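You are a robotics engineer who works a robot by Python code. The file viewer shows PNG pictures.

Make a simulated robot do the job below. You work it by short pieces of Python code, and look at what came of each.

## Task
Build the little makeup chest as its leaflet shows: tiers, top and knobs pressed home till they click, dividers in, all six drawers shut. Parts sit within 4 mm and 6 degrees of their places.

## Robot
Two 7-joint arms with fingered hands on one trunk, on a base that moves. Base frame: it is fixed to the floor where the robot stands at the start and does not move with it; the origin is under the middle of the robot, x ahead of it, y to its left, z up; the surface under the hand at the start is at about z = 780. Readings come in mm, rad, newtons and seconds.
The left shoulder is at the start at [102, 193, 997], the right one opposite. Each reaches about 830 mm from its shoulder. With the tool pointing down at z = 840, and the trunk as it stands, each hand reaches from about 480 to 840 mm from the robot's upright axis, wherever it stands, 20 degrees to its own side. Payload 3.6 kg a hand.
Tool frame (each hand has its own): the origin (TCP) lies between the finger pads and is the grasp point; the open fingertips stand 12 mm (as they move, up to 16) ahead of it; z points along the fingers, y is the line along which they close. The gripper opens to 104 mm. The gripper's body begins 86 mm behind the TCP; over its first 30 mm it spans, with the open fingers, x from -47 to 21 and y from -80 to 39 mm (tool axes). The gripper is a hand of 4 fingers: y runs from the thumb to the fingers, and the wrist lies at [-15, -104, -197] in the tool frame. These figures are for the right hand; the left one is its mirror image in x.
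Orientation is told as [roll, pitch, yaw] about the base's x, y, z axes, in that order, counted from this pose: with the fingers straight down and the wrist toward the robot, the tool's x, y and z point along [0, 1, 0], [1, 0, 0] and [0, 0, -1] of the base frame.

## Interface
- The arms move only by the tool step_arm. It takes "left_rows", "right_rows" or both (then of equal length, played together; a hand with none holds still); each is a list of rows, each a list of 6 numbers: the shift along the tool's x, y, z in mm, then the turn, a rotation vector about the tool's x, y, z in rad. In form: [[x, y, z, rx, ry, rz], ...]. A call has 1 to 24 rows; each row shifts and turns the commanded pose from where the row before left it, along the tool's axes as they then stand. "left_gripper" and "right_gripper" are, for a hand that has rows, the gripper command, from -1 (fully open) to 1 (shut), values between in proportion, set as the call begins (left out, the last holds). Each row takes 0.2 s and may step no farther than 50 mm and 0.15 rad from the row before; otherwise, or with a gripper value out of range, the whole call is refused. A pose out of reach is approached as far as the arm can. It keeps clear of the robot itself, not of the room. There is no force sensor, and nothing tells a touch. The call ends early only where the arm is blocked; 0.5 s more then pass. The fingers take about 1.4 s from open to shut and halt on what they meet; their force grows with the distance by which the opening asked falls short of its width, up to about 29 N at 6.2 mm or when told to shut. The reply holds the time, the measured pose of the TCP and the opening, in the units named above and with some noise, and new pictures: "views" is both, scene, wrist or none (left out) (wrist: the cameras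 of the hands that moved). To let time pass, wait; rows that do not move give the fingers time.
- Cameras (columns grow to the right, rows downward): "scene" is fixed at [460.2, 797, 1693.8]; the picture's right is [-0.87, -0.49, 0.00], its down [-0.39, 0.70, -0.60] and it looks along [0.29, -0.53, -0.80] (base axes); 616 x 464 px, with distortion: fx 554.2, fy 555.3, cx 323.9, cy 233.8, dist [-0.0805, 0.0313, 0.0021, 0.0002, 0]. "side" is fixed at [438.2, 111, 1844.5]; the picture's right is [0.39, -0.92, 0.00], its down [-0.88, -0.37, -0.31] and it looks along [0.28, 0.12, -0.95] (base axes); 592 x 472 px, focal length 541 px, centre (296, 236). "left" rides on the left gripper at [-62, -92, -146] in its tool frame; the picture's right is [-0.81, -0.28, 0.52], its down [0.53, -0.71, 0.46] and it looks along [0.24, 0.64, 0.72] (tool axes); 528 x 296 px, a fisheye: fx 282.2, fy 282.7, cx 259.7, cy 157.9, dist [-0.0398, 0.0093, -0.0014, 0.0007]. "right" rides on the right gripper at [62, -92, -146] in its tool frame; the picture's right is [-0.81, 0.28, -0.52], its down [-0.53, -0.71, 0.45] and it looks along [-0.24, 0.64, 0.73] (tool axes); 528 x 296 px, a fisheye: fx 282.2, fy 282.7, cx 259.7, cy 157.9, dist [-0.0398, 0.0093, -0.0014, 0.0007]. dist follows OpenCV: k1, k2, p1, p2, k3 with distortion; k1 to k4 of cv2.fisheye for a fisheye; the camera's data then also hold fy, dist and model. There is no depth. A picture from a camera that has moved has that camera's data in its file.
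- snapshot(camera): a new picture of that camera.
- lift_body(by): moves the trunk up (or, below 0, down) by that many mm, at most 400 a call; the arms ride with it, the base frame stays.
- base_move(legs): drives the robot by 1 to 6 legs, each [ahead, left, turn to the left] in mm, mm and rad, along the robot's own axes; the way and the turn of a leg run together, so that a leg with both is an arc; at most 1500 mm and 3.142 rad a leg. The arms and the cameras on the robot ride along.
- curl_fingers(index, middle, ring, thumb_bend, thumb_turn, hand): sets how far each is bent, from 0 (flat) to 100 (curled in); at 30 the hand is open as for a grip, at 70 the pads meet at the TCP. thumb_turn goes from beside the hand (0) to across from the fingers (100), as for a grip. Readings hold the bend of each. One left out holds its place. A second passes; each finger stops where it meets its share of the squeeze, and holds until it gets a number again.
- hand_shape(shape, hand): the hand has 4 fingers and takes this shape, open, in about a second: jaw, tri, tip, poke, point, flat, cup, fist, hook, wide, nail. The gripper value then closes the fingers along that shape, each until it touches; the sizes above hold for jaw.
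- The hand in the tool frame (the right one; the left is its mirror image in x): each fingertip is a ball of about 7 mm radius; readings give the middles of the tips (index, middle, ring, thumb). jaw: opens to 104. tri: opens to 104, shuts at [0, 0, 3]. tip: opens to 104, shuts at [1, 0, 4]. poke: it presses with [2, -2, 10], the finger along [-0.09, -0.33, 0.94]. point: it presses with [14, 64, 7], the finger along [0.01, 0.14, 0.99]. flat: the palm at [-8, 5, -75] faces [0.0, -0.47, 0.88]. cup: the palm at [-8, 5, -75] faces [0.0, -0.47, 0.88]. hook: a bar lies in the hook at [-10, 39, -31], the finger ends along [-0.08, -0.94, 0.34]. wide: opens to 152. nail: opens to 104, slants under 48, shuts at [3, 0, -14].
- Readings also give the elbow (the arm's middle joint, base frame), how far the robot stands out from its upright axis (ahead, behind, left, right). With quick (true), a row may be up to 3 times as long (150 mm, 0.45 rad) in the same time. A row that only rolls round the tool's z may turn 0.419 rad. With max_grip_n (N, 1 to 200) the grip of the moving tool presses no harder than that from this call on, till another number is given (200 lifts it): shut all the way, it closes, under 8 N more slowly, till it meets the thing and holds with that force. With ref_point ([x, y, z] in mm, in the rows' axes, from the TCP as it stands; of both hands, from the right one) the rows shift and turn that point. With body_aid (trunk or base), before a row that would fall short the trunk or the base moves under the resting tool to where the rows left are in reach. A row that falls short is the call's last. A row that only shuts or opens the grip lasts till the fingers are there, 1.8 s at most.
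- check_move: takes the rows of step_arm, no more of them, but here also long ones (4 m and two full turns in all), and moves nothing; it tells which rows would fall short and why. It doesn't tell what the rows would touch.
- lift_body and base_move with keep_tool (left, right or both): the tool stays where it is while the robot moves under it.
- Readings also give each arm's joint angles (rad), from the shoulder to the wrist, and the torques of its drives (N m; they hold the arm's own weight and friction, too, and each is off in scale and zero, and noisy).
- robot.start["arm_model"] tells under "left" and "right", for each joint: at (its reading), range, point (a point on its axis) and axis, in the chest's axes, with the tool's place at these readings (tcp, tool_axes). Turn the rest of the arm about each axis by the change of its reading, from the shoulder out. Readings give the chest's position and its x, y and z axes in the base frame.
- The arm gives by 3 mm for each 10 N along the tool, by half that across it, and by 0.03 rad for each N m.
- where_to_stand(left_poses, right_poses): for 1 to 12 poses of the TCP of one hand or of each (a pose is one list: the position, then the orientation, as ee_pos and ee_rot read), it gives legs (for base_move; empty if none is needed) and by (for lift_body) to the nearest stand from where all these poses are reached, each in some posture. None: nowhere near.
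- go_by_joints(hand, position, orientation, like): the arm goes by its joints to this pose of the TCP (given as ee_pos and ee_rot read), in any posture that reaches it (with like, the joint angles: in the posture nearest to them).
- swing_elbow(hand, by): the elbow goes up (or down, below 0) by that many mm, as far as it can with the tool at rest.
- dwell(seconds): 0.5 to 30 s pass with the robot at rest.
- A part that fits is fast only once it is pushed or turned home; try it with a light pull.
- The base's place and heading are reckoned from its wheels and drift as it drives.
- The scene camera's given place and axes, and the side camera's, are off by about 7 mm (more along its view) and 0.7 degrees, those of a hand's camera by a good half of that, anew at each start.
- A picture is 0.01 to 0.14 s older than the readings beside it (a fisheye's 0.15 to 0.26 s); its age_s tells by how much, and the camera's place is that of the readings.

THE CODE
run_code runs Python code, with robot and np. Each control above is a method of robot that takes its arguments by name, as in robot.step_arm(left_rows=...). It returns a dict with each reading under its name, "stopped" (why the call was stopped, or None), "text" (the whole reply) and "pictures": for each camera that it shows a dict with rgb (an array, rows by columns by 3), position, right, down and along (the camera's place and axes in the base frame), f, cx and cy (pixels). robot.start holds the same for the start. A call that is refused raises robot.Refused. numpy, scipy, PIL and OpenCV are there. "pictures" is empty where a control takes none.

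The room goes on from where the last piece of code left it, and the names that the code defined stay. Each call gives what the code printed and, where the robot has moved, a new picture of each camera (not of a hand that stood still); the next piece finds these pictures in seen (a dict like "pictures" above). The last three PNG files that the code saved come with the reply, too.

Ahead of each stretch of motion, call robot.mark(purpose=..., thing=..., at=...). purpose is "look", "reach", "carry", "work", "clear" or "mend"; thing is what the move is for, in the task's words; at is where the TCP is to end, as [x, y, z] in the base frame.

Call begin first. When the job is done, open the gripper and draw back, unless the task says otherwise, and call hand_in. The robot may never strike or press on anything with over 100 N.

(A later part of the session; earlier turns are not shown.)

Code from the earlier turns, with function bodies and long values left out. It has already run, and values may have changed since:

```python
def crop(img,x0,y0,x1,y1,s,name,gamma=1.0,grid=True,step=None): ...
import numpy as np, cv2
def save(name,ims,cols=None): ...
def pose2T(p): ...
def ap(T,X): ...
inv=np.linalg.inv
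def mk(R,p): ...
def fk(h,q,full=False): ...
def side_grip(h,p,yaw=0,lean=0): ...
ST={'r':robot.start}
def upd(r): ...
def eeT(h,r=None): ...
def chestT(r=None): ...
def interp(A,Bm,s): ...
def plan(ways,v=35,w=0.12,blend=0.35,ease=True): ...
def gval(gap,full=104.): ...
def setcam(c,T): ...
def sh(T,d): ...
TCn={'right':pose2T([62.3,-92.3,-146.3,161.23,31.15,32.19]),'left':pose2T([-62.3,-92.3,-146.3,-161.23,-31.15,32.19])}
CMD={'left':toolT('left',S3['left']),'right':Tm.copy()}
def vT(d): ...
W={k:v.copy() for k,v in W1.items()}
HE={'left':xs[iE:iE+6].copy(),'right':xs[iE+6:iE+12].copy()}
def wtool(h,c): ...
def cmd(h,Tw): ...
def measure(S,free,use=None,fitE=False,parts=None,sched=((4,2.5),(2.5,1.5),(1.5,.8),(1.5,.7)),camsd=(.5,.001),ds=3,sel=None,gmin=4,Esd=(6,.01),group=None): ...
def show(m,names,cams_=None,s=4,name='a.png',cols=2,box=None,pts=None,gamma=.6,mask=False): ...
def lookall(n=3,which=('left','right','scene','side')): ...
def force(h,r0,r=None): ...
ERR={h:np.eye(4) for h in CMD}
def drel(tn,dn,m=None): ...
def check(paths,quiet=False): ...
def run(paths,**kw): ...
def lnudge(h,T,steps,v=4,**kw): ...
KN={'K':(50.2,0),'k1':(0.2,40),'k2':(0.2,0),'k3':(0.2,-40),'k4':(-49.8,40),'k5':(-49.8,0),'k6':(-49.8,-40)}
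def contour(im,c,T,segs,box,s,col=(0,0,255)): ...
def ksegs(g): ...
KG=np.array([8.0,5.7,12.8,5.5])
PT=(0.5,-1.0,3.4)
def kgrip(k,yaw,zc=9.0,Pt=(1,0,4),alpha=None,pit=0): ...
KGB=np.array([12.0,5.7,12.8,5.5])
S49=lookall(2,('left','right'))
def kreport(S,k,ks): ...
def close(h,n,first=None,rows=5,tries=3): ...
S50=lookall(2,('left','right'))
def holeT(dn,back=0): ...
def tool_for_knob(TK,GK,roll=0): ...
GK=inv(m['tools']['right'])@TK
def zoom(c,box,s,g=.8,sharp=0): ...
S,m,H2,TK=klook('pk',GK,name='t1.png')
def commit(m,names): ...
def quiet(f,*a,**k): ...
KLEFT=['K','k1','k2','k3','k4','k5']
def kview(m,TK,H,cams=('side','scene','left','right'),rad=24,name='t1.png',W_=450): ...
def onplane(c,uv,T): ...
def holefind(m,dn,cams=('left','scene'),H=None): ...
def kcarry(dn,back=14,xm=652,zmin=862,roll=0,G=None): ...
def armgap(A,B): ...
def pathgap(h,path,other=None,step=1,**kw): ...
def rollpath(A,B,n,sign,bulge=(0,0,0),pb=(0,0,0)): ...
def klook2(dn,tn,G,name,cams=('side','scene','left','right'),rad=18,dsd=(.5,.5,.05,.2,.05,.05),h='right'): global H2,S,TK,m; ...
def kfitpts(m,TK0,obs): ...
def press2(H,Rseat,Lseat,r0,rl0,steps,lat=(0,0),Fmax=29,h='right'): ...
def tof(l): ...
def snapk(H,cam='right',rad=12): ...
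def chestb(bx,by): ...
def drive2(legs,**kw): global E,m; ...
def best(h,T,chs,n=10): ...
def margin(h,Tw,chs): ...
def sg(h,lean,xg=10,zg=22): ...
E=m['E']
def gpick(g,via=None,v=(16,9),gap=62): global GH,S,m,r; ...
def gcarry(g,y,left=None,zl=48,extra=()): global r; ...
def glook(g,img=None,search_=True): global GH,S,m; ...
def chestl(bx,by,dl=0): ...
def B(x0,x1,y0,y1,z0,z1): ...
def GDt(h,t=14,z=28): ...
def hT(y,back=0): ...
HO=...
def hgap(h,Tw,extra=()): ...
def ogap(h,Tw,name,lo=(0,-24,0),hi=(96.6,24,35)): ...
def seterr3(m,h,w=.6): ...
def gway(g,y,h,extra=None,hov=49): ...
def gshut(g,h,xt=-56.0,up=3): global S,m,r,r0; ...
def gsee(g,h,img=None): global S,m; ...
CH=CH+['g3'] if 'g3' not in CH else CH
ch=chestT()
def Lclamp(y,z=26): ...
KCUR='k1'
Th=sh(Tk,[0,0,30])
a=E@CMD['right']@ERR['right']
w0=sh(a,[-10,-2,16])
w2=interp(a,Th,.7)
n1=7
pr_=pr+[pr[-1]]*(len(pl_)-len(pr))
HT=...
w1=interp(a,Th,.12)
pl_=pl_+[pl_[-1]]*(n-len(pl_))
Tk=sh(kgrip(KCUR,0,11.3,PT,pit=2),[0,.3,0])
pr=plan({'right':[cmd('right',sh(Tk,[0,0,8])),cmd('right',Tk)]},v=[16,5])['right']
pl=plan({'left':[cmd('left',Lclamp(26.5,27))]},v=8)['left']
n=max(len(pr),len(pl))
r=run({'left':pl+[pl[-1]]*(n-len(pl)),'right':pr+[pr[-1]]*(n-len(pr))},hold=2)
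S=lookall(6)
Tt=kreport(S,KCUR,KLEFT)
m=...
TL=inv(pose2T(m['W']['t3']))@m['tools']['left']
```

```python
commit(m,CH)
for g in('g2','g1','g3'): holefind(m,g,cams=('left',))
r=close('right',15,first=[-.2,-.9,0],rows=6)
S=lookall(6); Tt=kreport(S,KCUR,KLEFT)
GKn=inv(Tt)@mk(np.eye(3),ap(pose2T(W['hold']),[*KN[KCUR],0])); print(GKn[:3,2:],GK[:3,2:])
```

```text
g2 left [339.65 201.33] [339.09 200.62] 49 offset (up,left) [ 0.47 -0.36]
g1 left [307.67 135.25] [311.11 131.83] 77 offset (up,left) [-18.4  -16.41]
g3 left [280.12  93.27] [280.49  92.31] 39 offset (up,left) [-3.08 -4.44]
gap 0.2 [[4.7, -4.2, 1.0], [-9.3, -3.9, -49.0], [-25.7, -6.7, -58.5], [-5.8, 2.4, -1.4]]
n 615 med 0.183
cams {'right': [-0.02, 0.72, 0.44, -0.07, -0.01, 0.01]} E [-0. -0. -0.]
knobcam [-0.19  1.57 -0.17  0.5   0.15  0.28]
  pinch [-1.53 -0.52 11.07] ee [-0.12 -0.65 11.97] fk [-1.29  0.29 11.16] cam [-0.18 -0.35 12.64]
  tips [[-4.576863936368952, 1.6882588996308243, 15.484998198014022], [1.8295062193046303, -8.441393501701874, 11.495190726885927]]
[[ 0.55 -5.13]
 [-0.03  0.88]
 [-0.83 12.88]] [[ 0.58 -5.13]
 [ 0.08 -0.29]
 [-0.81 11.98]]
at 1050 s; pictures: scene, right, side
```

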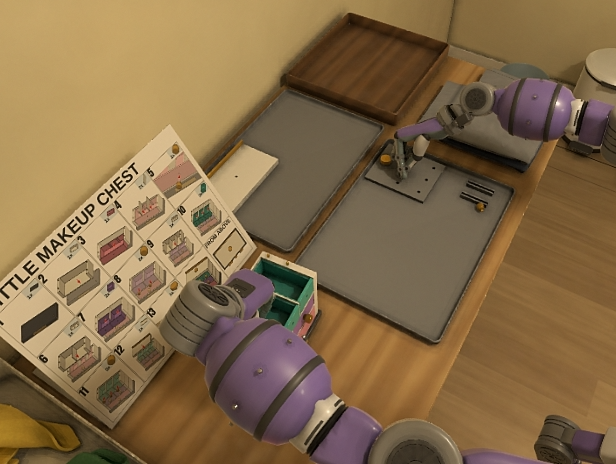

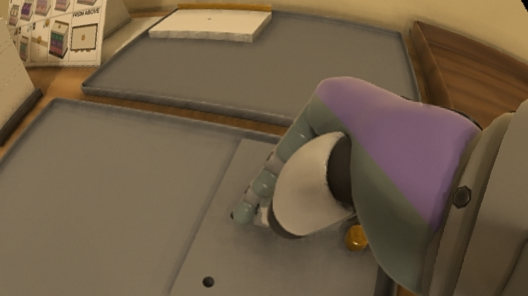

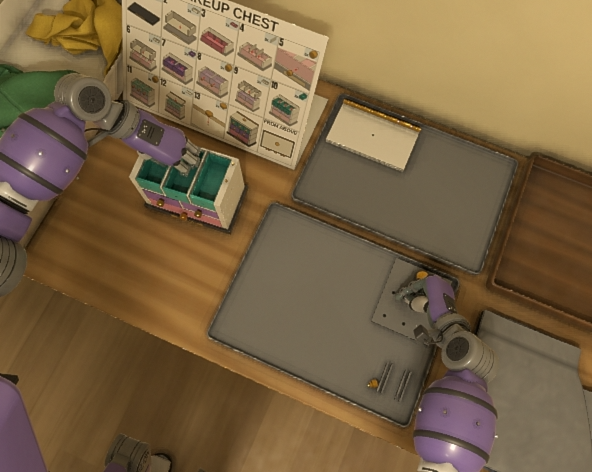

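```python
S=lookall(8)
H0=np.array(W['hold']); res=[]
for d in((0,8,0),(0,4,0),(-3,10,1),(3,8,-1)):
    W['hold']=H0+np.array([d[0],d[1],0,d[2],0,0])
    mm=quiet(measure,S,{'hold':[4,4,.05,3,.01,.01]},camsd=(1,.0015),sched=((6,4),(4,2.5),(2.5,1.5),(1.5,.8),(1.5,.7))); res.append(mm); print(np.round(mm['W']['hold'],1))
m=res[0]; W['hold']=m['W']['hold']; print(H0)
ims=[zoom(S['side'],(355,355,425,415),9,.7,.5),zoom(S['scene'],(450,172,510,222),10,.7,.5)]
save('t1.png',ims,2)
show(m,['hold'],cams_=['right','side','scene'],s=4,name='t2.png',cols=3)
```

```text
[723.5 -29.3 792.3  -1.1   0.    0. ]
[723.5 -29.3 792.3  -1.1   0.    0. ]
[723.5 -29.3 792.3  -1.1   0.    0. ]
[723.5 -29.3 792.3  -1.1   0.    0. ]
[721.14 -37.99 792.3   -1.84   0.     0.  ]
at 1050 s; pictures: t1.png
```

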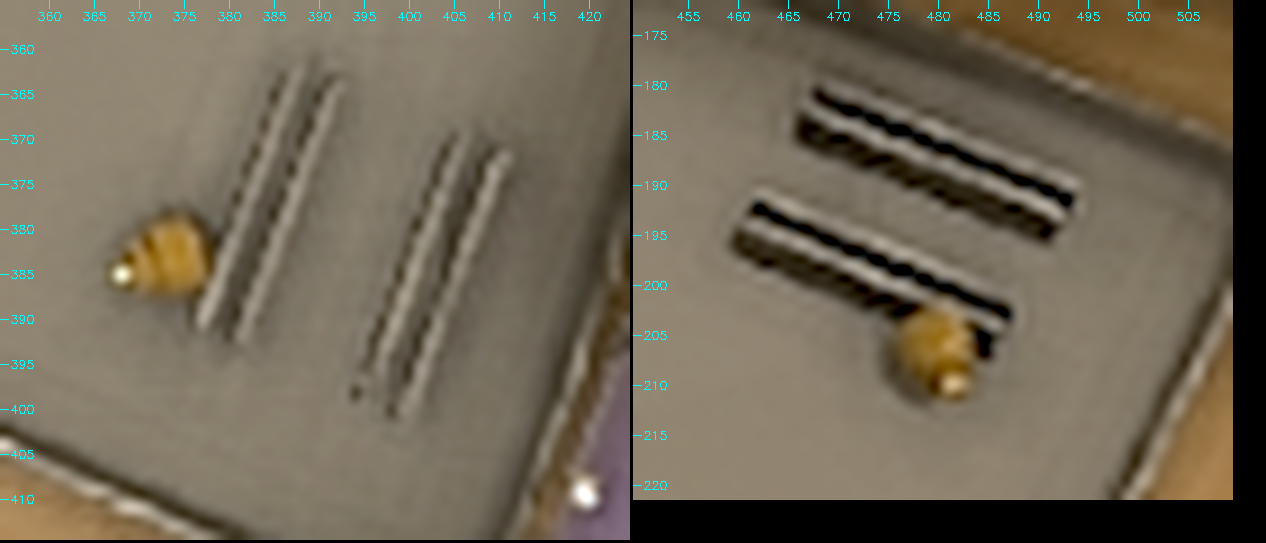

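```python
KLEFT=['K','k2','k3']; KCUR='k3'; print(KGB,KG)
Tk=kgrip(KCUR,0,10.2,PT,pit=.5); a=E@CMD['right']@ERR['right']
robot.mark(purpose='reach',thing='small knob for the left green drawer',at=Tk[:3,3].round().tolist())
p=plan({'right':[cmd('right',T) for T in(sh(a,[0,0,26]),sh(interp(a,Tk,.6),[0,0,34]),sh(Tk,[0,0,27]))]},v=[12,20,14],w=.1,blend=.45)
r=run(p,grip={'right':gval(28)},max_grip_n=200,hold=2); print(r['right_fingertips'],r['right_bend'])
S=lookall(6); m=measure(S,{'hold':[1,1,.05,.5,.01,.01]},camsd=(1.5,.002)); commit(m,['hold']); Tt=kreport(S,KCUR,KLEFT)
c=setcam(S['right'],Tt@TCn['right']@vT(HE['right'])); b_=(60,100,340,296); im=crop(c,*b_,3,None,.7)
for k in KLEFT: contour(im,c,pose2T(W['hold'])@mk(np.eye(3),[*KN[k],0]),ksegs(KGB if k=='K' else KG),b_,3)
save('t2.png',[im])
```

```text
[12.   5.7 12.8  5.5] [ 8.   5.7 12.8  5.5]
t1051.8 right pos [724.1 -68.  831.5] err [-2.56  1.56 -1.12] [0.02 0.29 0.21] gap 26.3 q [1.76, 0.95, -1.18, 0.74, 2.11, -0.98, -0.3] elb [349.5, -99.0, 1028.7]
[[0.6, 21.0, 4.0], [-8.4, -3.9, -47.3], [-25.3, -6.6, -54.9], [-0.8, -21.4, 2.7]] [59.0, 93.0, 95.0, 60.0, 100.0]
n 5366 med 0.203
hold [723.57 -29.27 792.29  -1.09   0.     0.  ] d [ 0.06  0.04 -0.01  0.01  0.   -0.  ] sd [0.19 0.19 0.05 0.15 0.01 0.01]
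cams {'left': [1.48, 0.1, 0.63, 0.01, 0.04, -0.15], 'right': [-0.04, -0.29, 0.77, -0.07, -0.04, 0.07], 'scene': [0.02, 0.13, -0.14, 0.0, 0.0, -0.01], 'side': [-0.02, -0.03, 0.05, 0.0, -0.01, 0.03]} E [-0.  0.  0.]
n 631 med 0.2
cams {'right': [-0.04, -0.27, 0.66, -0.06, -0.03, 0.06]} E [ 0.  0. -0.]
knobcam [-1.32 -0.16  1.68  0.17  0.06 -0.05]
  pinch [ 0.24  1.94 36.46] ee [-2.79  0.9  36.65] fk [-2.31 -0.4  38.04] cam [-1.14  0.03 37.9 ]
  tips [[22.237594490514102, 2.272744267496683, 35.81614911487396], [-20.16404980776321, 0.5363336139480659, 36.52002328303889]]
at 1052 s; pictures: scene, right, side, t2.png
```

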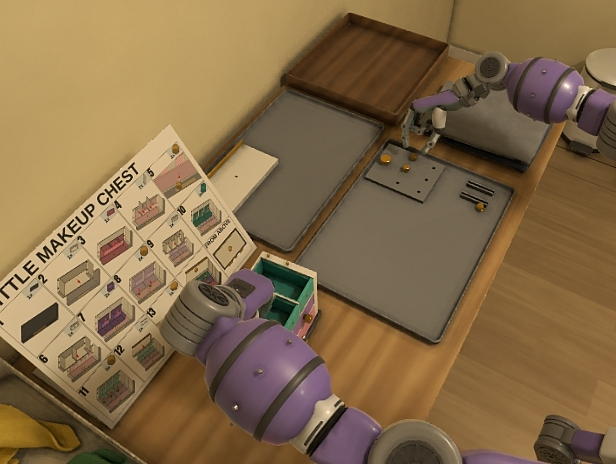

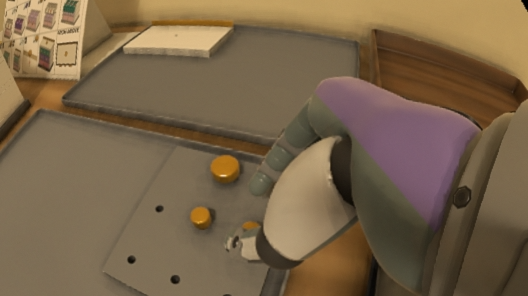

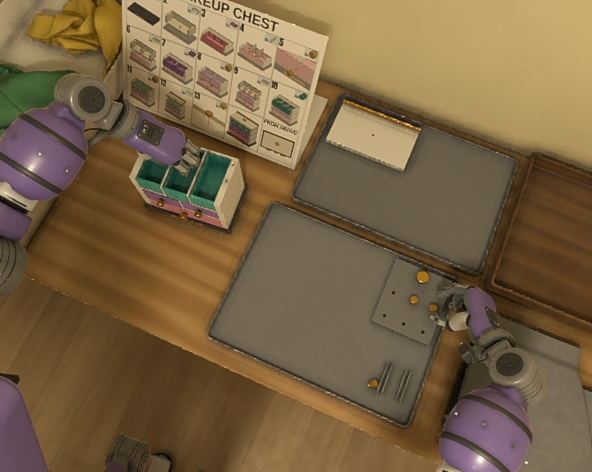

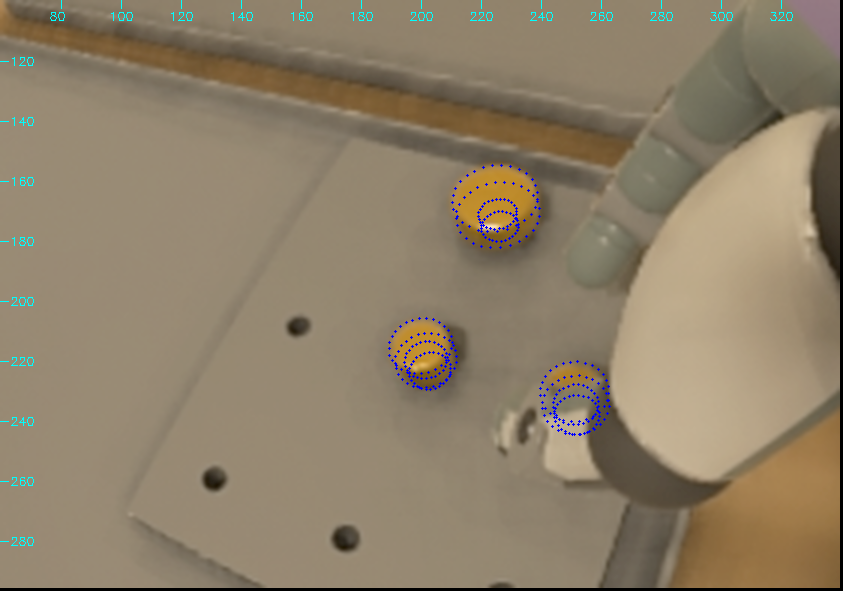

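```python
Tm=Tt.copy(); Tm[:3,3]=.5*Tt[:3,3]+.5*m['tools']['right'][:3,3]; ERR['right']=inv(E@CMD['right'])@Tm
Tk=sh(kgrip(KCUR,0,10.0,PT,pit=.5),[0,.2,0]); r0=ST['r']
r=run(plan({'right':[cmd('right',sh(Tk,[0,0,8])),cmd('right',Tk)]},v=[14,4]),hold=3); print(force('right',r0),r['right_fingertips'])
S=lookall(8); Tt=kreport(S,KCUR,KLEFT)
def kcmp(S,Tt,name):
    c=setcam(S['right'],Tt@TCn['right']@vT(HE['right'])); b_=(205,165,295,265); im=crop(c,*b_,7,None,.7); im0=im.copy()
    contour(im,c,pose2T(W['hold'])@mk(np.eye(3),[*KN[KCUR],0]),[(5.7,7.6,12.8,7.6)],b_,7)
    save(name,[im0,im,crop(S49['right'],*b_,7,None,.7)],3)
kcmp(S,Tt,'t1.png')
```

```text
t1053.5 right pos [726.2 -68.7 804.7] err [-0.69  1.81 -0.99] [ 0.2   0.31 -0.1 ] gap 26.3 q [1.71, 0.9, -1.15, 0.66, 2.13, -0.98, -0.38] elb [358.8, -85.8, 1019.3]
[-0.77  0.07  0.41] [[0.6, 21.0, 4.0], [-8.4, -3.9, -47.3], [-25.3, -6.6, -54.9], [-0.8, -21.4, 2.7]]
n 574 med 0.194
cams {'right': [1.08, -0.46, 0.44, -0.09, 0.01, -0.04]} E [ 0. -0.  0.]
knobcam [-1.19 -0.48  1.46  0.02 -0.01 -0.04]
  pinch [0.77 0.58 9.34] ee [-0.69  0.19  9.85] fk [-1.98 -0.87 10.21] cam [-0.88  0.04 10.28]
  tips [[22.763236615695373, 0.9173220920748117, 8.693950071345355], [-19.63846661595554, -0.8153511971882618, 9.40346140154293]]
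at 1054 s; pictures: scene, right, side, t1.png
```

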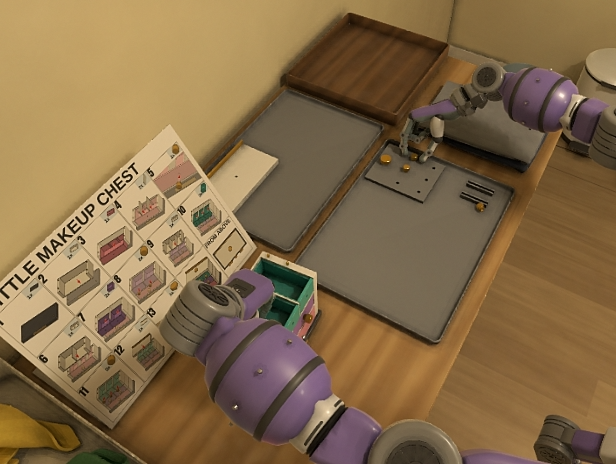

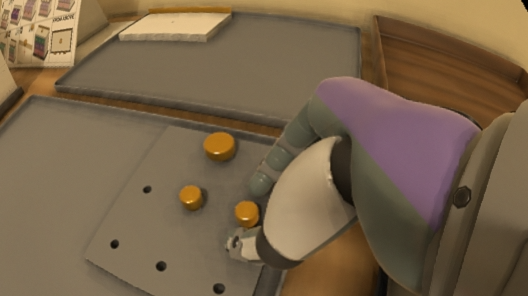

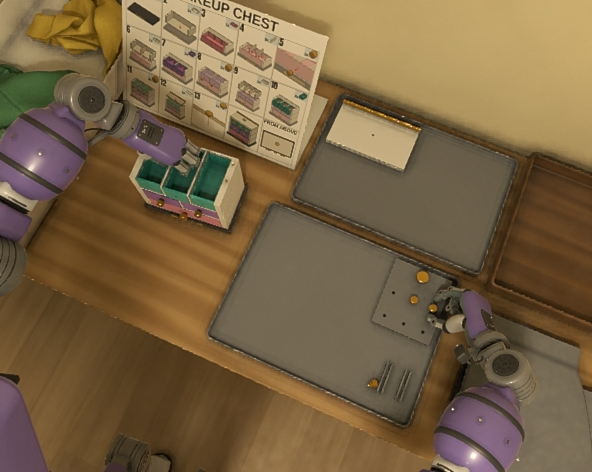

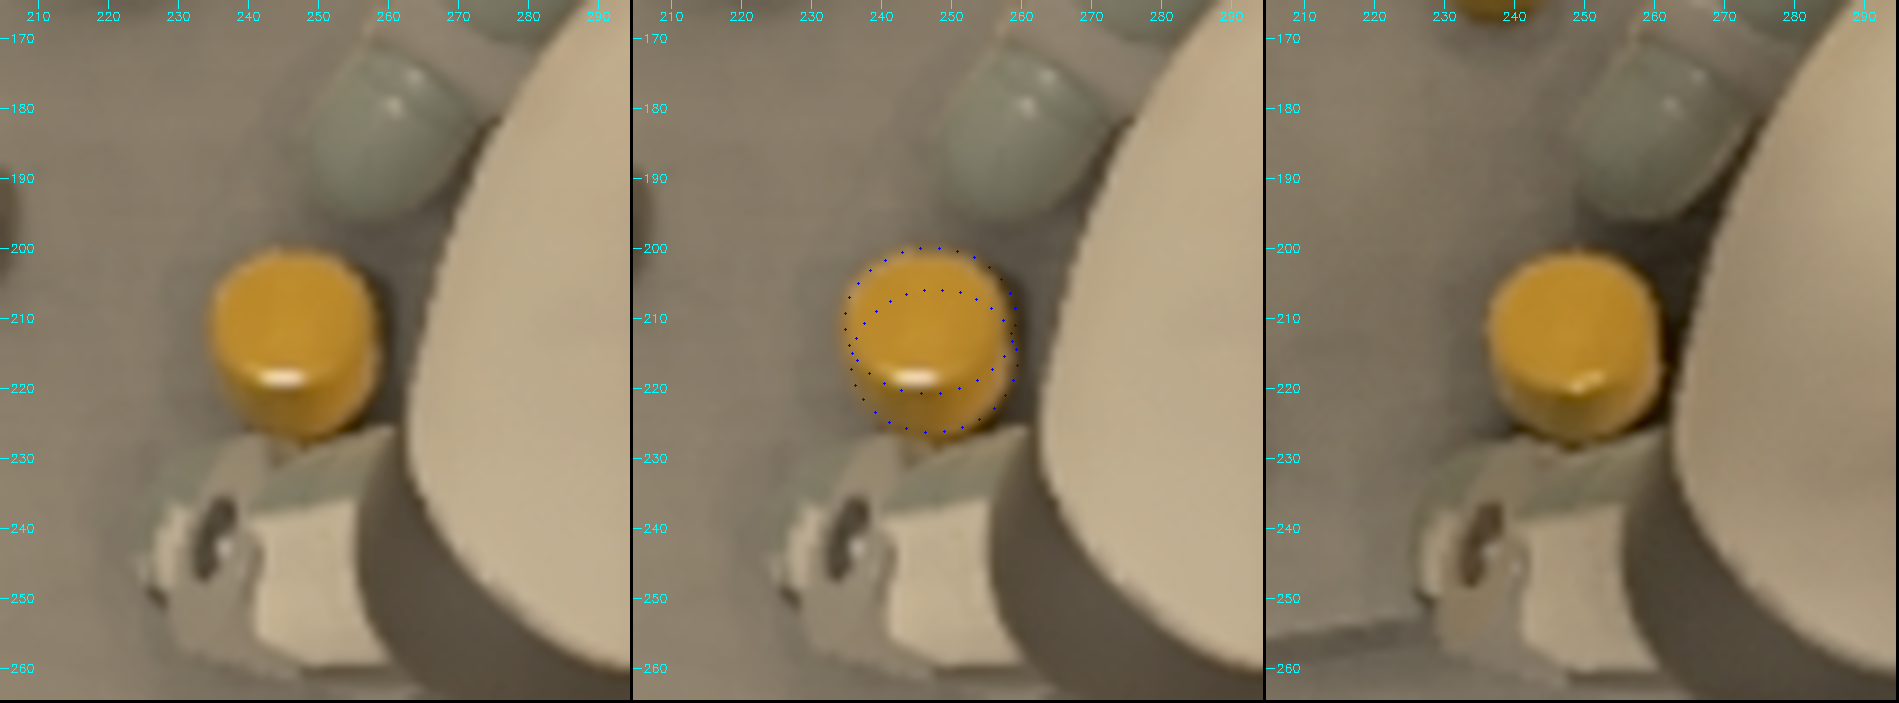

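```python
r=lnudge('right',pose2T(W['hold']),[[0,1.0,.3]],v=1.2,hold=1)
S=lookall(6,('right',))
def kpx(S,b=(225,190,262,232)):
    c=S['right']; im=(c['frgb'] if 'frgb' in c else c['rgb']).astype(float)[b[1]:b[3],b[0]:b[2]]
    g=np.clip(((im[...,0]-im[...,2])/(im[...,0]+1)-.35)/.25,0,1); yy,xx=np.mgrid[b[1]:b[3],b[0]:b[2]]; return (g*xx).sum()/g.sum(),(g*yy).sum()/g.sum(),g.sum()
k0=kpx(S); print(k0,kpx(S49))
if abs(k0[0]-kpx(S49)[0])<1.1:
    r=close('right',7,rows=7)
    S=lookall(6); Tt=kreport(S,KCUR,KLEFT)
    GKn=inv(Tt)@mk(np.eye(3),ap(pose2T(W['hold']),[*KN[KCUR],0])); print(GKn[:3,2:],GK[:3,2:])
    b_=(205,165,295,265); save('t2.png',[crop(S['right'],*b_,7,None,.7),crop(S50['right'],*b_,7,None,.7)],2)
```

```text
t1054.0 right pos [725.1 -68.  805.6] err [-1.8   1.51 -0.39] [ 0.2   0.31 -0.1 ] gap 26.3 q [1.71, 0.91, -1.15, 0.67, 2.13, -0.97, -0.37] elb [359.6, -88.0, 1017.8]
(np.float64(248.43472718502056), np.float64(214.18073493214987), np.float64(654.1446660281845)) (np.float64(249.21264711011574), np.float64(214.05591327786112), np.float64(709.456989674832))
gap 8.5 [[0.8, 9.7, 4.2], [-8.0, -1.9, -59.3], [-24.5, -5.4, -66.6], [0.2, -15.5, 3.8]]
n 579 med 0.186
cams {'right': [0.11, -0.73, 0.78, -0.05, 0.01, -0.11]} E [0. 0. 0.]
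knobcam [-1.   -0.71  0.54 -0.19  0.09 -0.11]
  pinch [-0.32  0.91 10.15] ee [-1.79  0.99 10.65] fk [-2.19 -0.27 10.68] cam [-1.71 -0.23 10.35]
  tips [[10.380015805321744, 1.5564288413260305, 9.528262205439733], [-14.820985351973874, 0.9289348304816509, 9.803565558741724]]
[[ 0.55 -5.79]
 [-0.01 -0.57]
 [-0.84 11.41]] [[ 0.58 -5.13]
 [ 0.08 -0.29]
 [-0.81 11.98]]
at 1056 s; pictures: scene, right, side, t2.png
```

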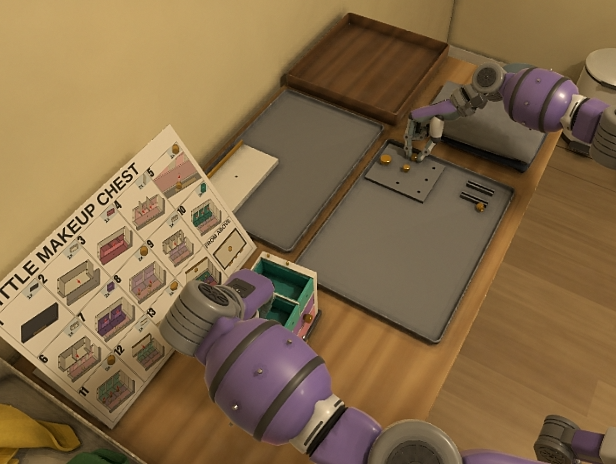

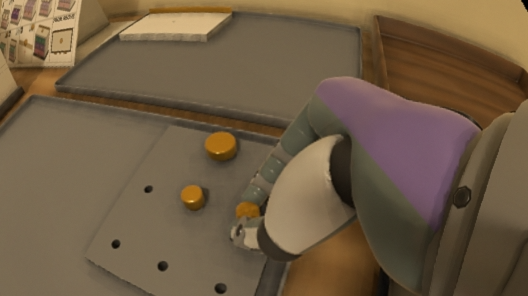

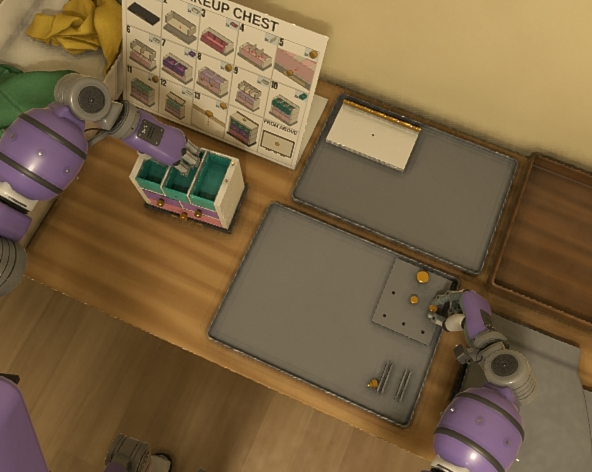

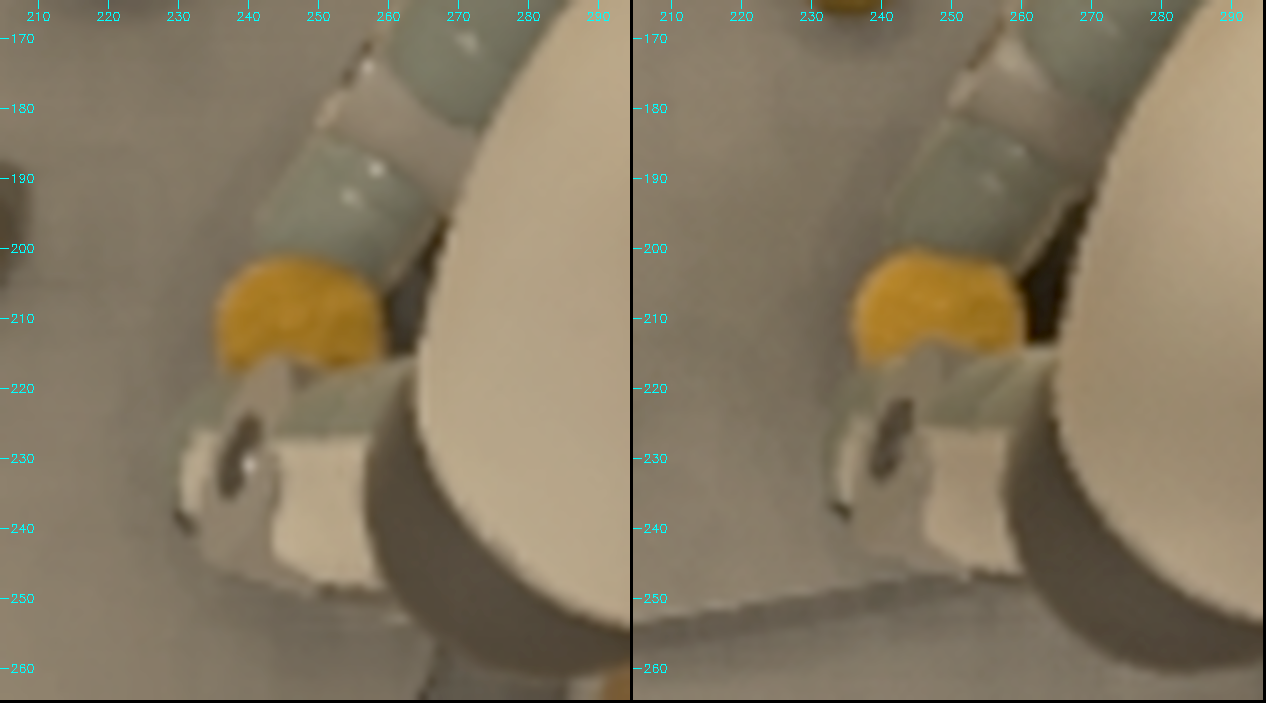

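```python
robot.mark(purpose='carry',thing='small knob for the left green drawer',at=tool_for_knob(holeT('g2'),GKn)[:3,3].round().tolist())
C=CMD['right']
r=run(plan({'right':[sh(C,[0,0,9]),sh(C,[0,0,42])]},v=[4,16]),hold=2,max_grip_n=9); print(r['right_fingertips'])
KLEFT.remove(KCUR)
S=lookall(6); m=measure(S,{},camsd=(1,.0015),use=['right','side','scene']); TK=m['tools']['right']@GKn
kview(m,TK,TK,('side','scene','right'),18,'t1.png')
```

```text
t1058.1 right pos [725.9 -69.3 846.8] err [-1.    0.21 -1.19] [ 0.2   0.31 -0.1 ] gap 9.3 q [1.79, 0.96, -1.21, 0.76, 2.11, -0.99, -0.28] elb [350.5, -101.1, 1034.7]
[[1.5, 8.7, 4.3], [-8.0, -1.9, -59.3], [-25.7, -4.0, -66.3], [0.1, -14.0, 3.9]]
n 4104 med 0.182
cams {'right': [0.69, -0.21, 0.72, -0.06, 0.03, -0.05], 'side': [-0.02, -0.03, 0.05, 0.0, -0.01, 0.03], 'scene': [0.03, 0.14, -0.14, 0.0, 0.0, -0.01]} E [ 0. -0.  0.]
at 1058 s; pictures: scene, right, side, t1.png
```

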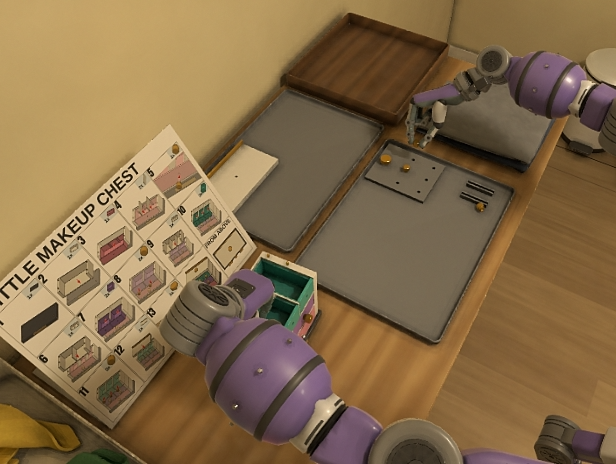

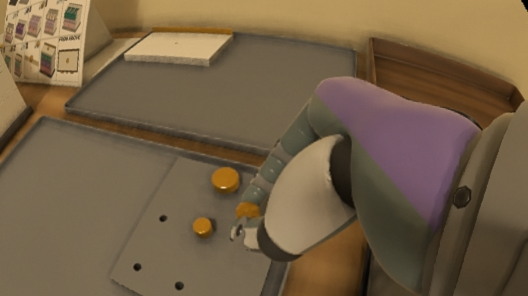

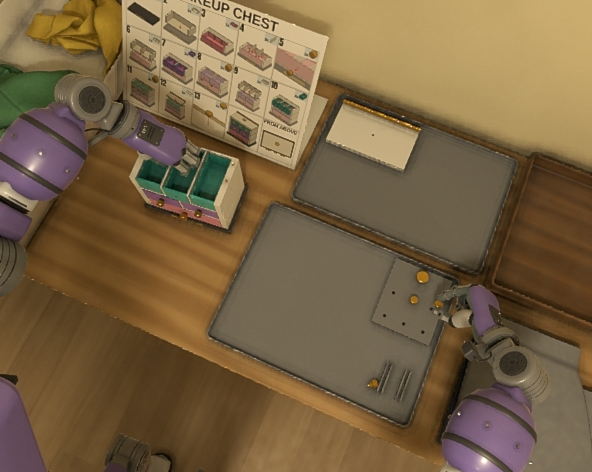

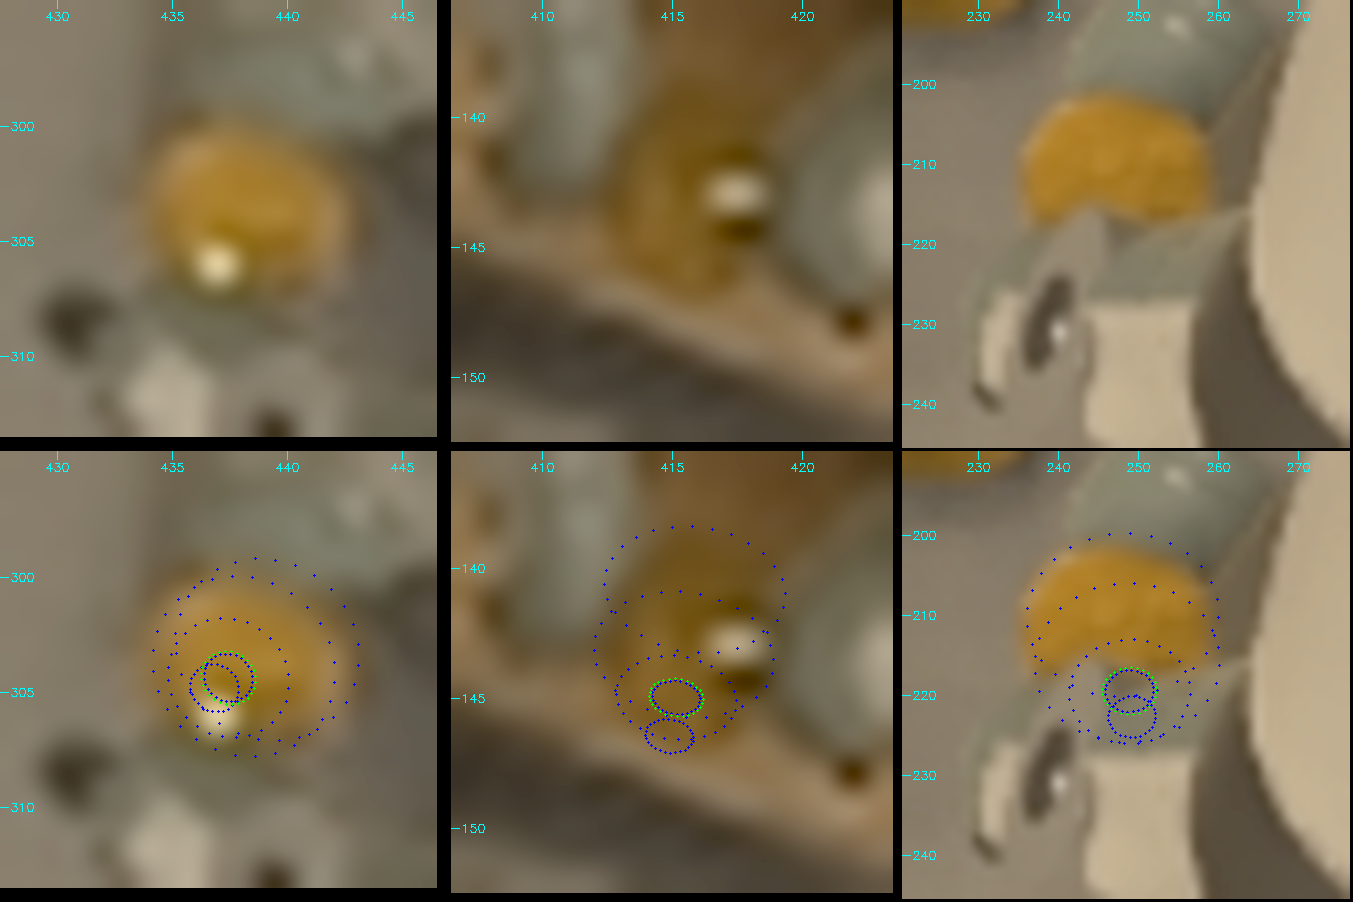

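```python
ERR['right']=mk(np.eye(3),[1.3,-1.2,0]); GKc=GKn.copy(); GKc[:3,3]+=[.3,-.3,0]
p=kcarry('g2',back=13,xm=655,zmin=905,G=GKc); check(p); pathgap('right',p['right'],step=3,name='t3',lo=(-53,-96,-100))
def tgap(Tw,G=None):
    P=ap(Tw,HT[:,:3]); L=ap(inv(pose2T(W['t3'])),P)
    bxs=[((-51,-90,-87),(50,90,49)),((-56,-96,-103),(56,96,-87)),((-64,-7,-71),(-50,7,-57)),((-65,33,-28),(-50,47,-14)),((-64,-47,-28),(-50,-33,-14))]
    d=np.min([np.linalg.norm(np.maximum(np.maximum(np.array(lo)-L,L-np.array(hi)),0),axis=1)-HT[:,3] for lo,hi in bxs],0); return round(d.min())
gp=[tgap(E@T@ERR['right']) for T in p['right']]; print(gp)
if min(gp)>=8:
    r=run(p,hold=2); print(r['right_fingertips'])
    klook2('g2','t3',GKc,'t2.png',dsd=(.3,.3,.05,.2,.05,.05))
```

```text
19 rows: every row is in reach
0 [723.0, -51.0, 857.0] chest (398, 20) arm (275, 0, 0) table 56 q [1.8, 1.0, -1.2, 0.9, 2.1, -0.9, -0.2]
3 [719.0, 61.0, 902.0] chest (285, 20) arm (275, 0, 0) table 101 q [1.9, 1.1, -1.3, 1.5, 1.7, -0.7, -0.0]
6 [703.0, 167.0, 921.0] chest (167, 19) arm (233, 19, 16) table 120 q [2.0, 1.0, -1.4, 1.8, 1.3, -0.6, 0.2]
9 [679.0, 269.0, 921.0] chest (57, 19) arm (133, 19, 16) table 120 q [2.0, 0.8, -1.4, 1.9, 0.8, -0.7, 0.3]
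12 [661.0, 372.0, 920.0] chest (30, 19) arm (73, 19, 16) table 119 q [2.0, 0.6, -1.5, 2.0, 0.6, -0.8, 0.2]
15 [666.0, 477.0, 915.0] chest (20, 20) arm (59, 20, 20) table 114 q [2.0, 0.3, -1.6, 1.8, 0.5, -0.8, 0.0]
18 [681.0, 514.0, 912.0] chest (3, 20) arm (47, 20, 20) table 111 q [2.0, 0.2, -1.6, 1.6, 0.5, -0.7, -0.0]
[408, 372, 332, 291, 249, 208, 169, 131, 95, 65, 49, 40, 42, 41, 36, 31, 25, 17, 14]
t1062.4 right pos [679.2 516.4 913.3] err [-0.67  0.39  1.67] [0.23 0.31 0.04] gap 9.3 q [2.02, 0.17, -1.62, 1.6, 0.5, -0.72, -0.07] elb [465.9, 117.0, 1055.0]
[[1.5, 8.7, 4.3], [-8.0, -1.9, -59.3], [-25.7, -4.0, -66.3], [0.1, -14.0, 3.9]]
n 5184 med 0.21
g2 [705.66 513.3  890.1    4.33   0.03   0.04] d [ 0.09 -0.05 -0.   -0.07 -0.01  0.  ] sd [0.17 0.17 0.05 0.15 0.05 0.05]
t3 [758.99 463.72 886.01   4.37   0.03   0.03] d [-0.04 -0.12  0.01 -0.    0.   -0.  ] sd [0.13 0.13 0.05 0.05 0.01 0.01]
cams {'left': [1.56, 0.12, 0.73, 0.02, 0.01, -0.1], 'right': [-2.16, 0.83, 0.33, 0.04, 0.04, 0.1], 'scene': [0.07, 0.11, -0.13, 0.0, 0.0, -0.01], 'side': [-0.01, -0.05, 0.07, 0.0, -0.01, 0.03]} E [-0. -0.  0.]
rel [-49.4   53.51   4.05  -0.04   0.01   0.01] back bottom [47.2  53.43  4.03] back top [47.21 53.43 37.03]
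tip (up,left,out) [0.88 1.18 8.5 ] axis [ 0. -0.  1.]
at 1062 s; pictures: scene, right, side, t2.png
```

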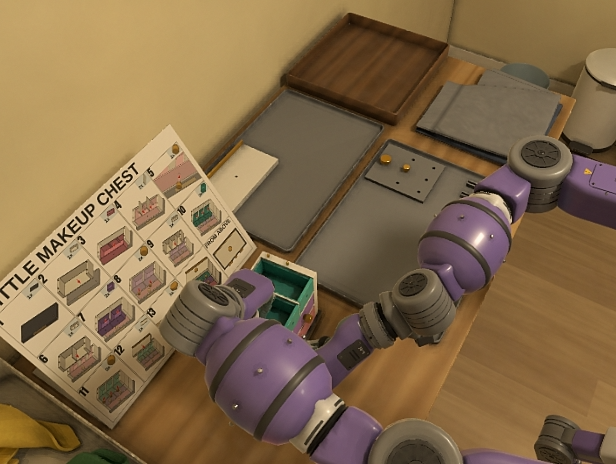

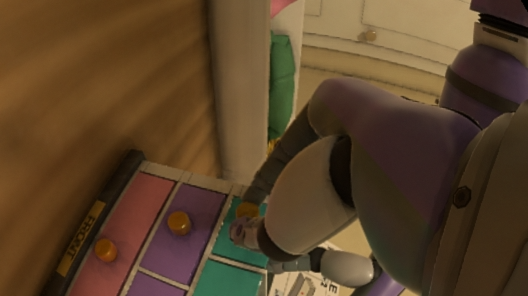

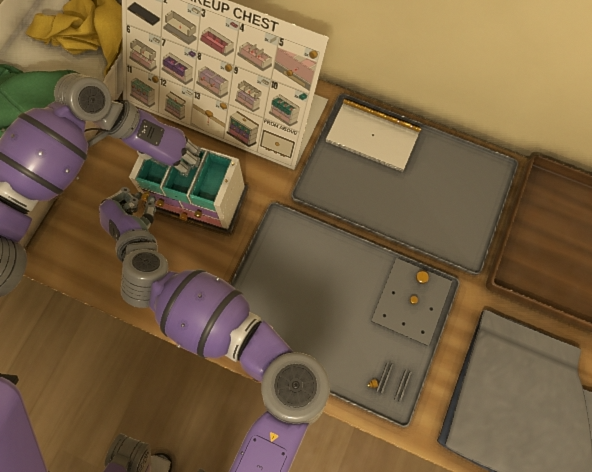

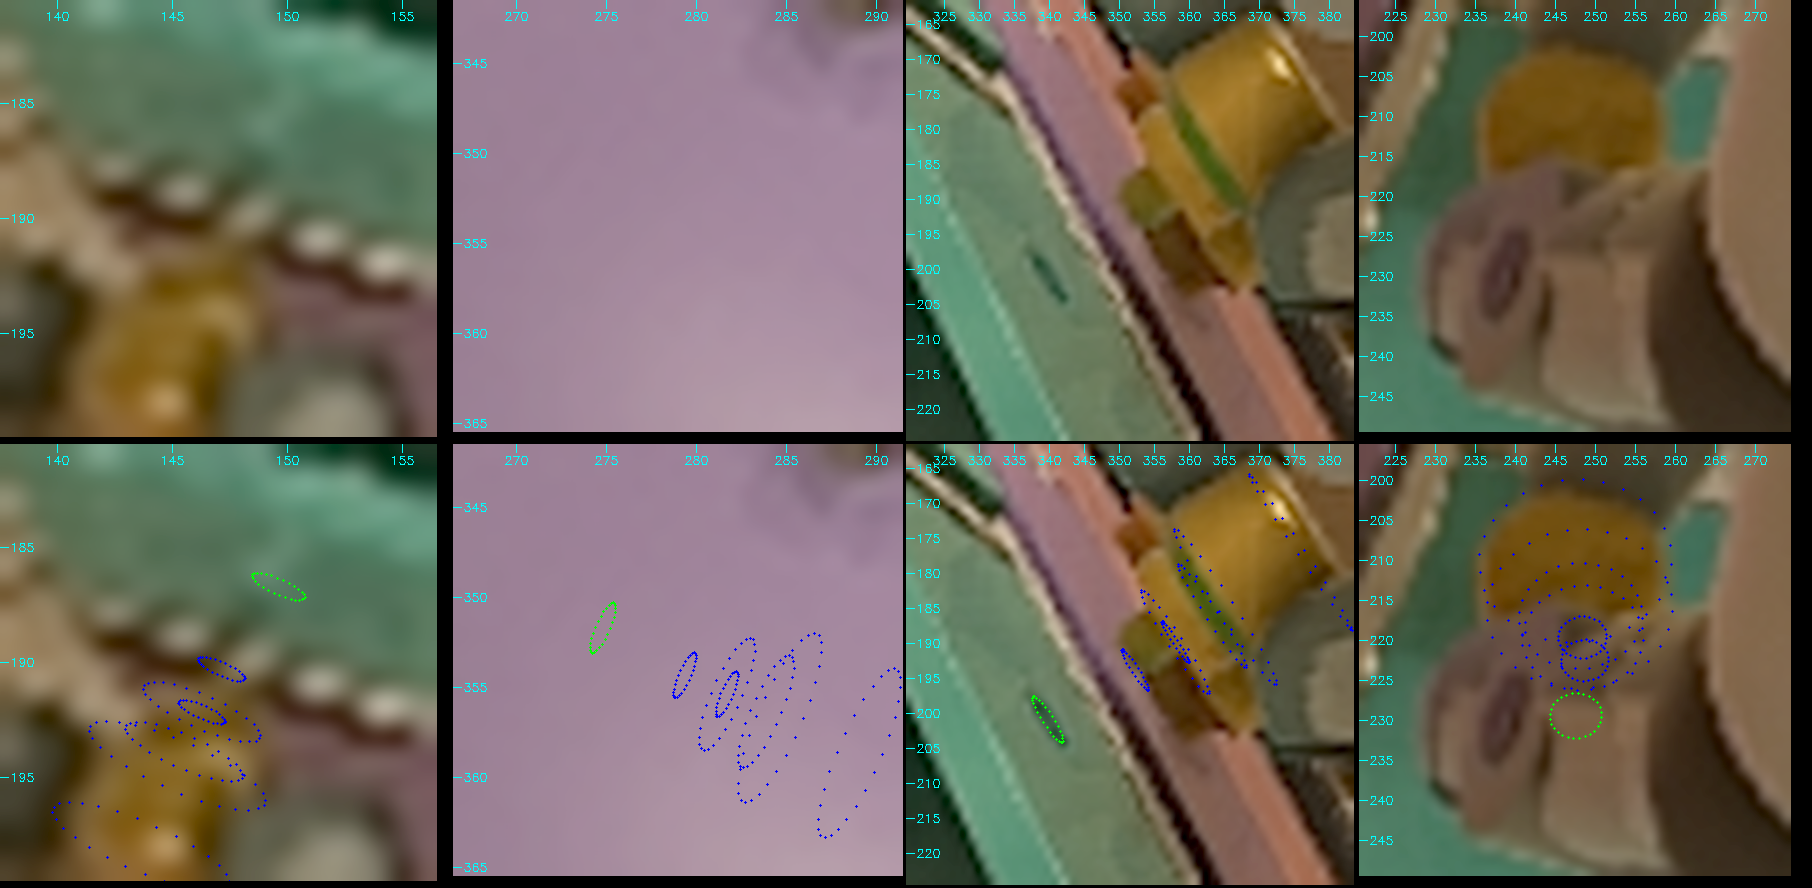

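```python
H=H2.copy(); commit(m,CH)
robot.mark(purpose='work',thing='press the small knob into the left green drawer',at=tool_for_knob(H,GKc)[:3,3].round().tolist())
r=lnudge('right',H,[[-.7,-1.0,-6.5]],v=3.3,hold=2)
klook2('g2','t3',GKc,'t1.png',cams=('left','right','side'),rad=12,dsd=(.3,.3,.05,.2,.05,.05))
```

```text
t1063.5 right pos [684.8 515.6 911.5] err [-1.63  0.05  0.57] [ 0.34  0.38 -0.01] gap 9.3 q [2.02, 0.16, -1.62, 1.57, 0.51, -0.7, -0.09] elb [466.7, 120.7, 1054.5]
n 4926 med 0.203
g2 [705.69 513.18 890.1    4.35   0.03   0.04] d [ 0.03 -0.12 -0.    0.03 -0.    0.  ] sd [0.17 0.17 0.05 0.15 0.05 0.05]
t3 [759.   463.7  886.01   4.36   0.03   0.03] d [ 0.01 -0.01  0.01 -0.01  0.   -0.  ] sd [0.13 0.13 0.05 0.05 0.01 0.01]
cams {'left': [1.55, 0.04, 0.89, 0.03, -0.0, -0.09], 'right': [-0.06, 1.17, 1.33, -0.03, 0.06, 0.06], 'scene': [0.07, 0.1, -0.12, 0.0, 0.0, -0.01], 'side': [-0.0, -0.04, 0.07, 0.0, -0.01, 0.02]} E [ 0. -0.  0.]
rel [-49.4   53.39   4.03  -0.01   0.     0.01] back bottom [47.2  53.38  4.03] back top [47.21 53.37 37.03]
tip (up,left,out) [1.92 1.18 1.56] axis [ 0.01 -0.    1.  ]
at 1064 s; pictures: scene, right, side, t1.png
```

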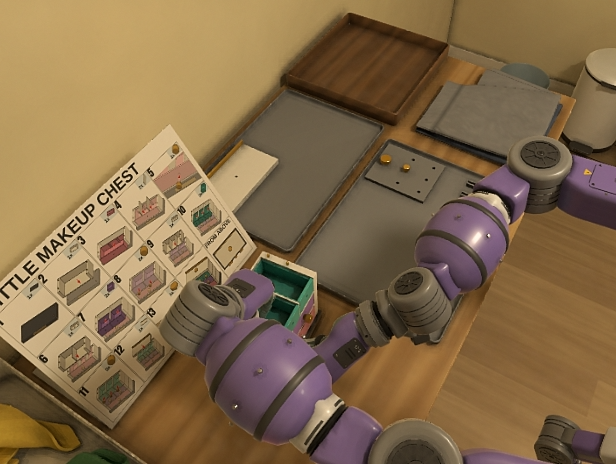

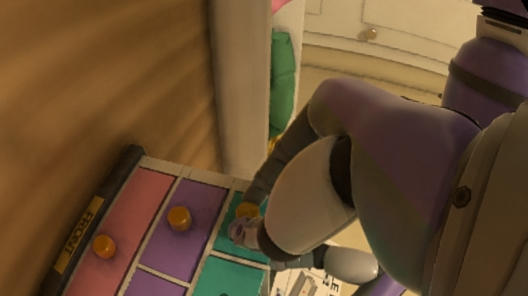

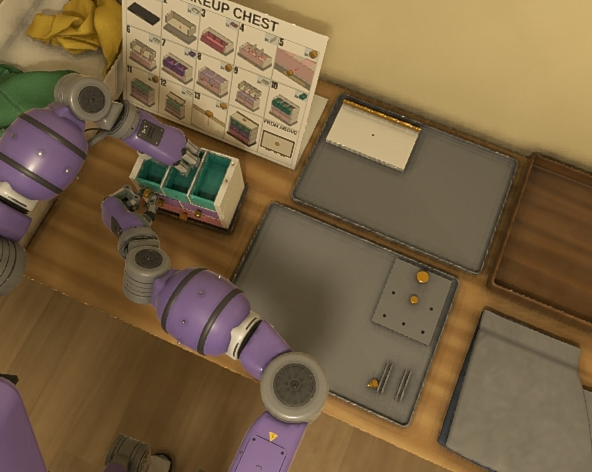

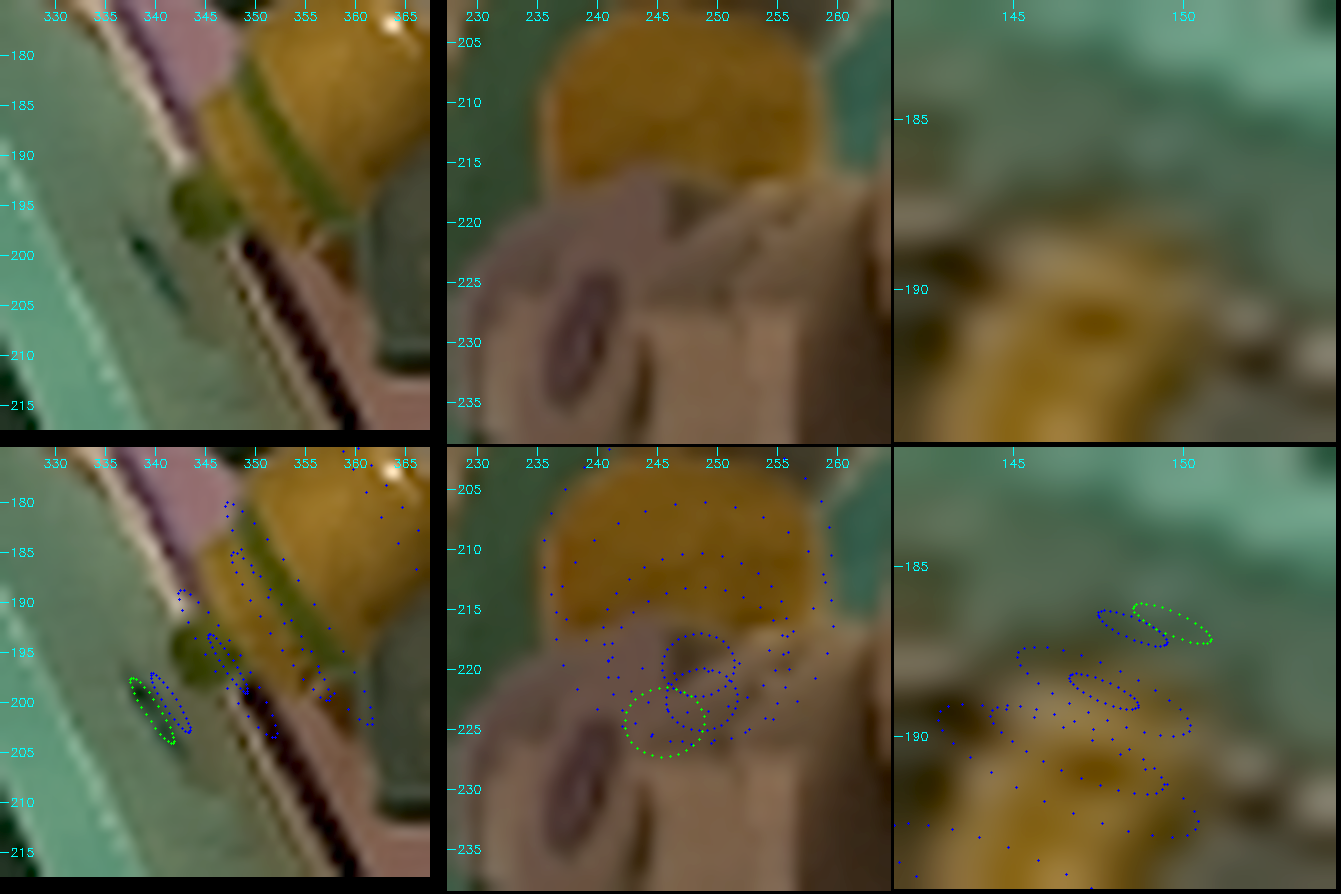

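```python
cL=m['cams']['left']; cR=m['cams']['right']
def raypts(c,uv,H,ups):
    o=[]
    for u in ups:
        Tz=H@mk(np.array([[0,0,1.],[0,1,0],[-1,0,0]]),[u,0,0]); X=ap(Tz,onplane(c,uv,Tz)); o.append(ap(inv(H),X).round(2).tolist())
    return o
print(raypts(cL,[343.0,196.6],H2,(-2,-1,0,1,2)))
print('hole',raypts(cL,[340.2,201.3],H2,(-1,0,1)))
for nm,T in(('ee',E@eeT('right')),('fk',E@chestT()@fk('right',ST['r']['right_joint angles'])),('cam',wtool('right',S['right'])),('fit',m['tools']['right']),('cmd',E@CMD['right']@ERR['right'])): print(nm,ap(inv(H2)@T@GKc,[0,0,-4.]))
show(m,['t3','t2','t1','g1','g2','pu2','pk'],cams_=['right'],s=5,name='t2.png',box=None)
```

```text
[[-2.0, -2.08, 2.47], [-1.0, -1.59, 2.66], [0.0, -1.1, 2.86], [1.0, -0.61, 3.05], [2.0, -0.12, 3.25]]
hole [[-1.0, -0.08, -0.1], [0.0, 0.4, 0.12], [1.0, 0.88, 0.33]]
ee [0.86 0.56 3.51]
fk [0.59 1.14 3.73]
cam [1.85 1.23 3.38]
fit [1.92 1.18 1.56]
cmd [-0.69 -0.83  2.61]
at 1064 s; pictures: none, as the robot has not moved
```

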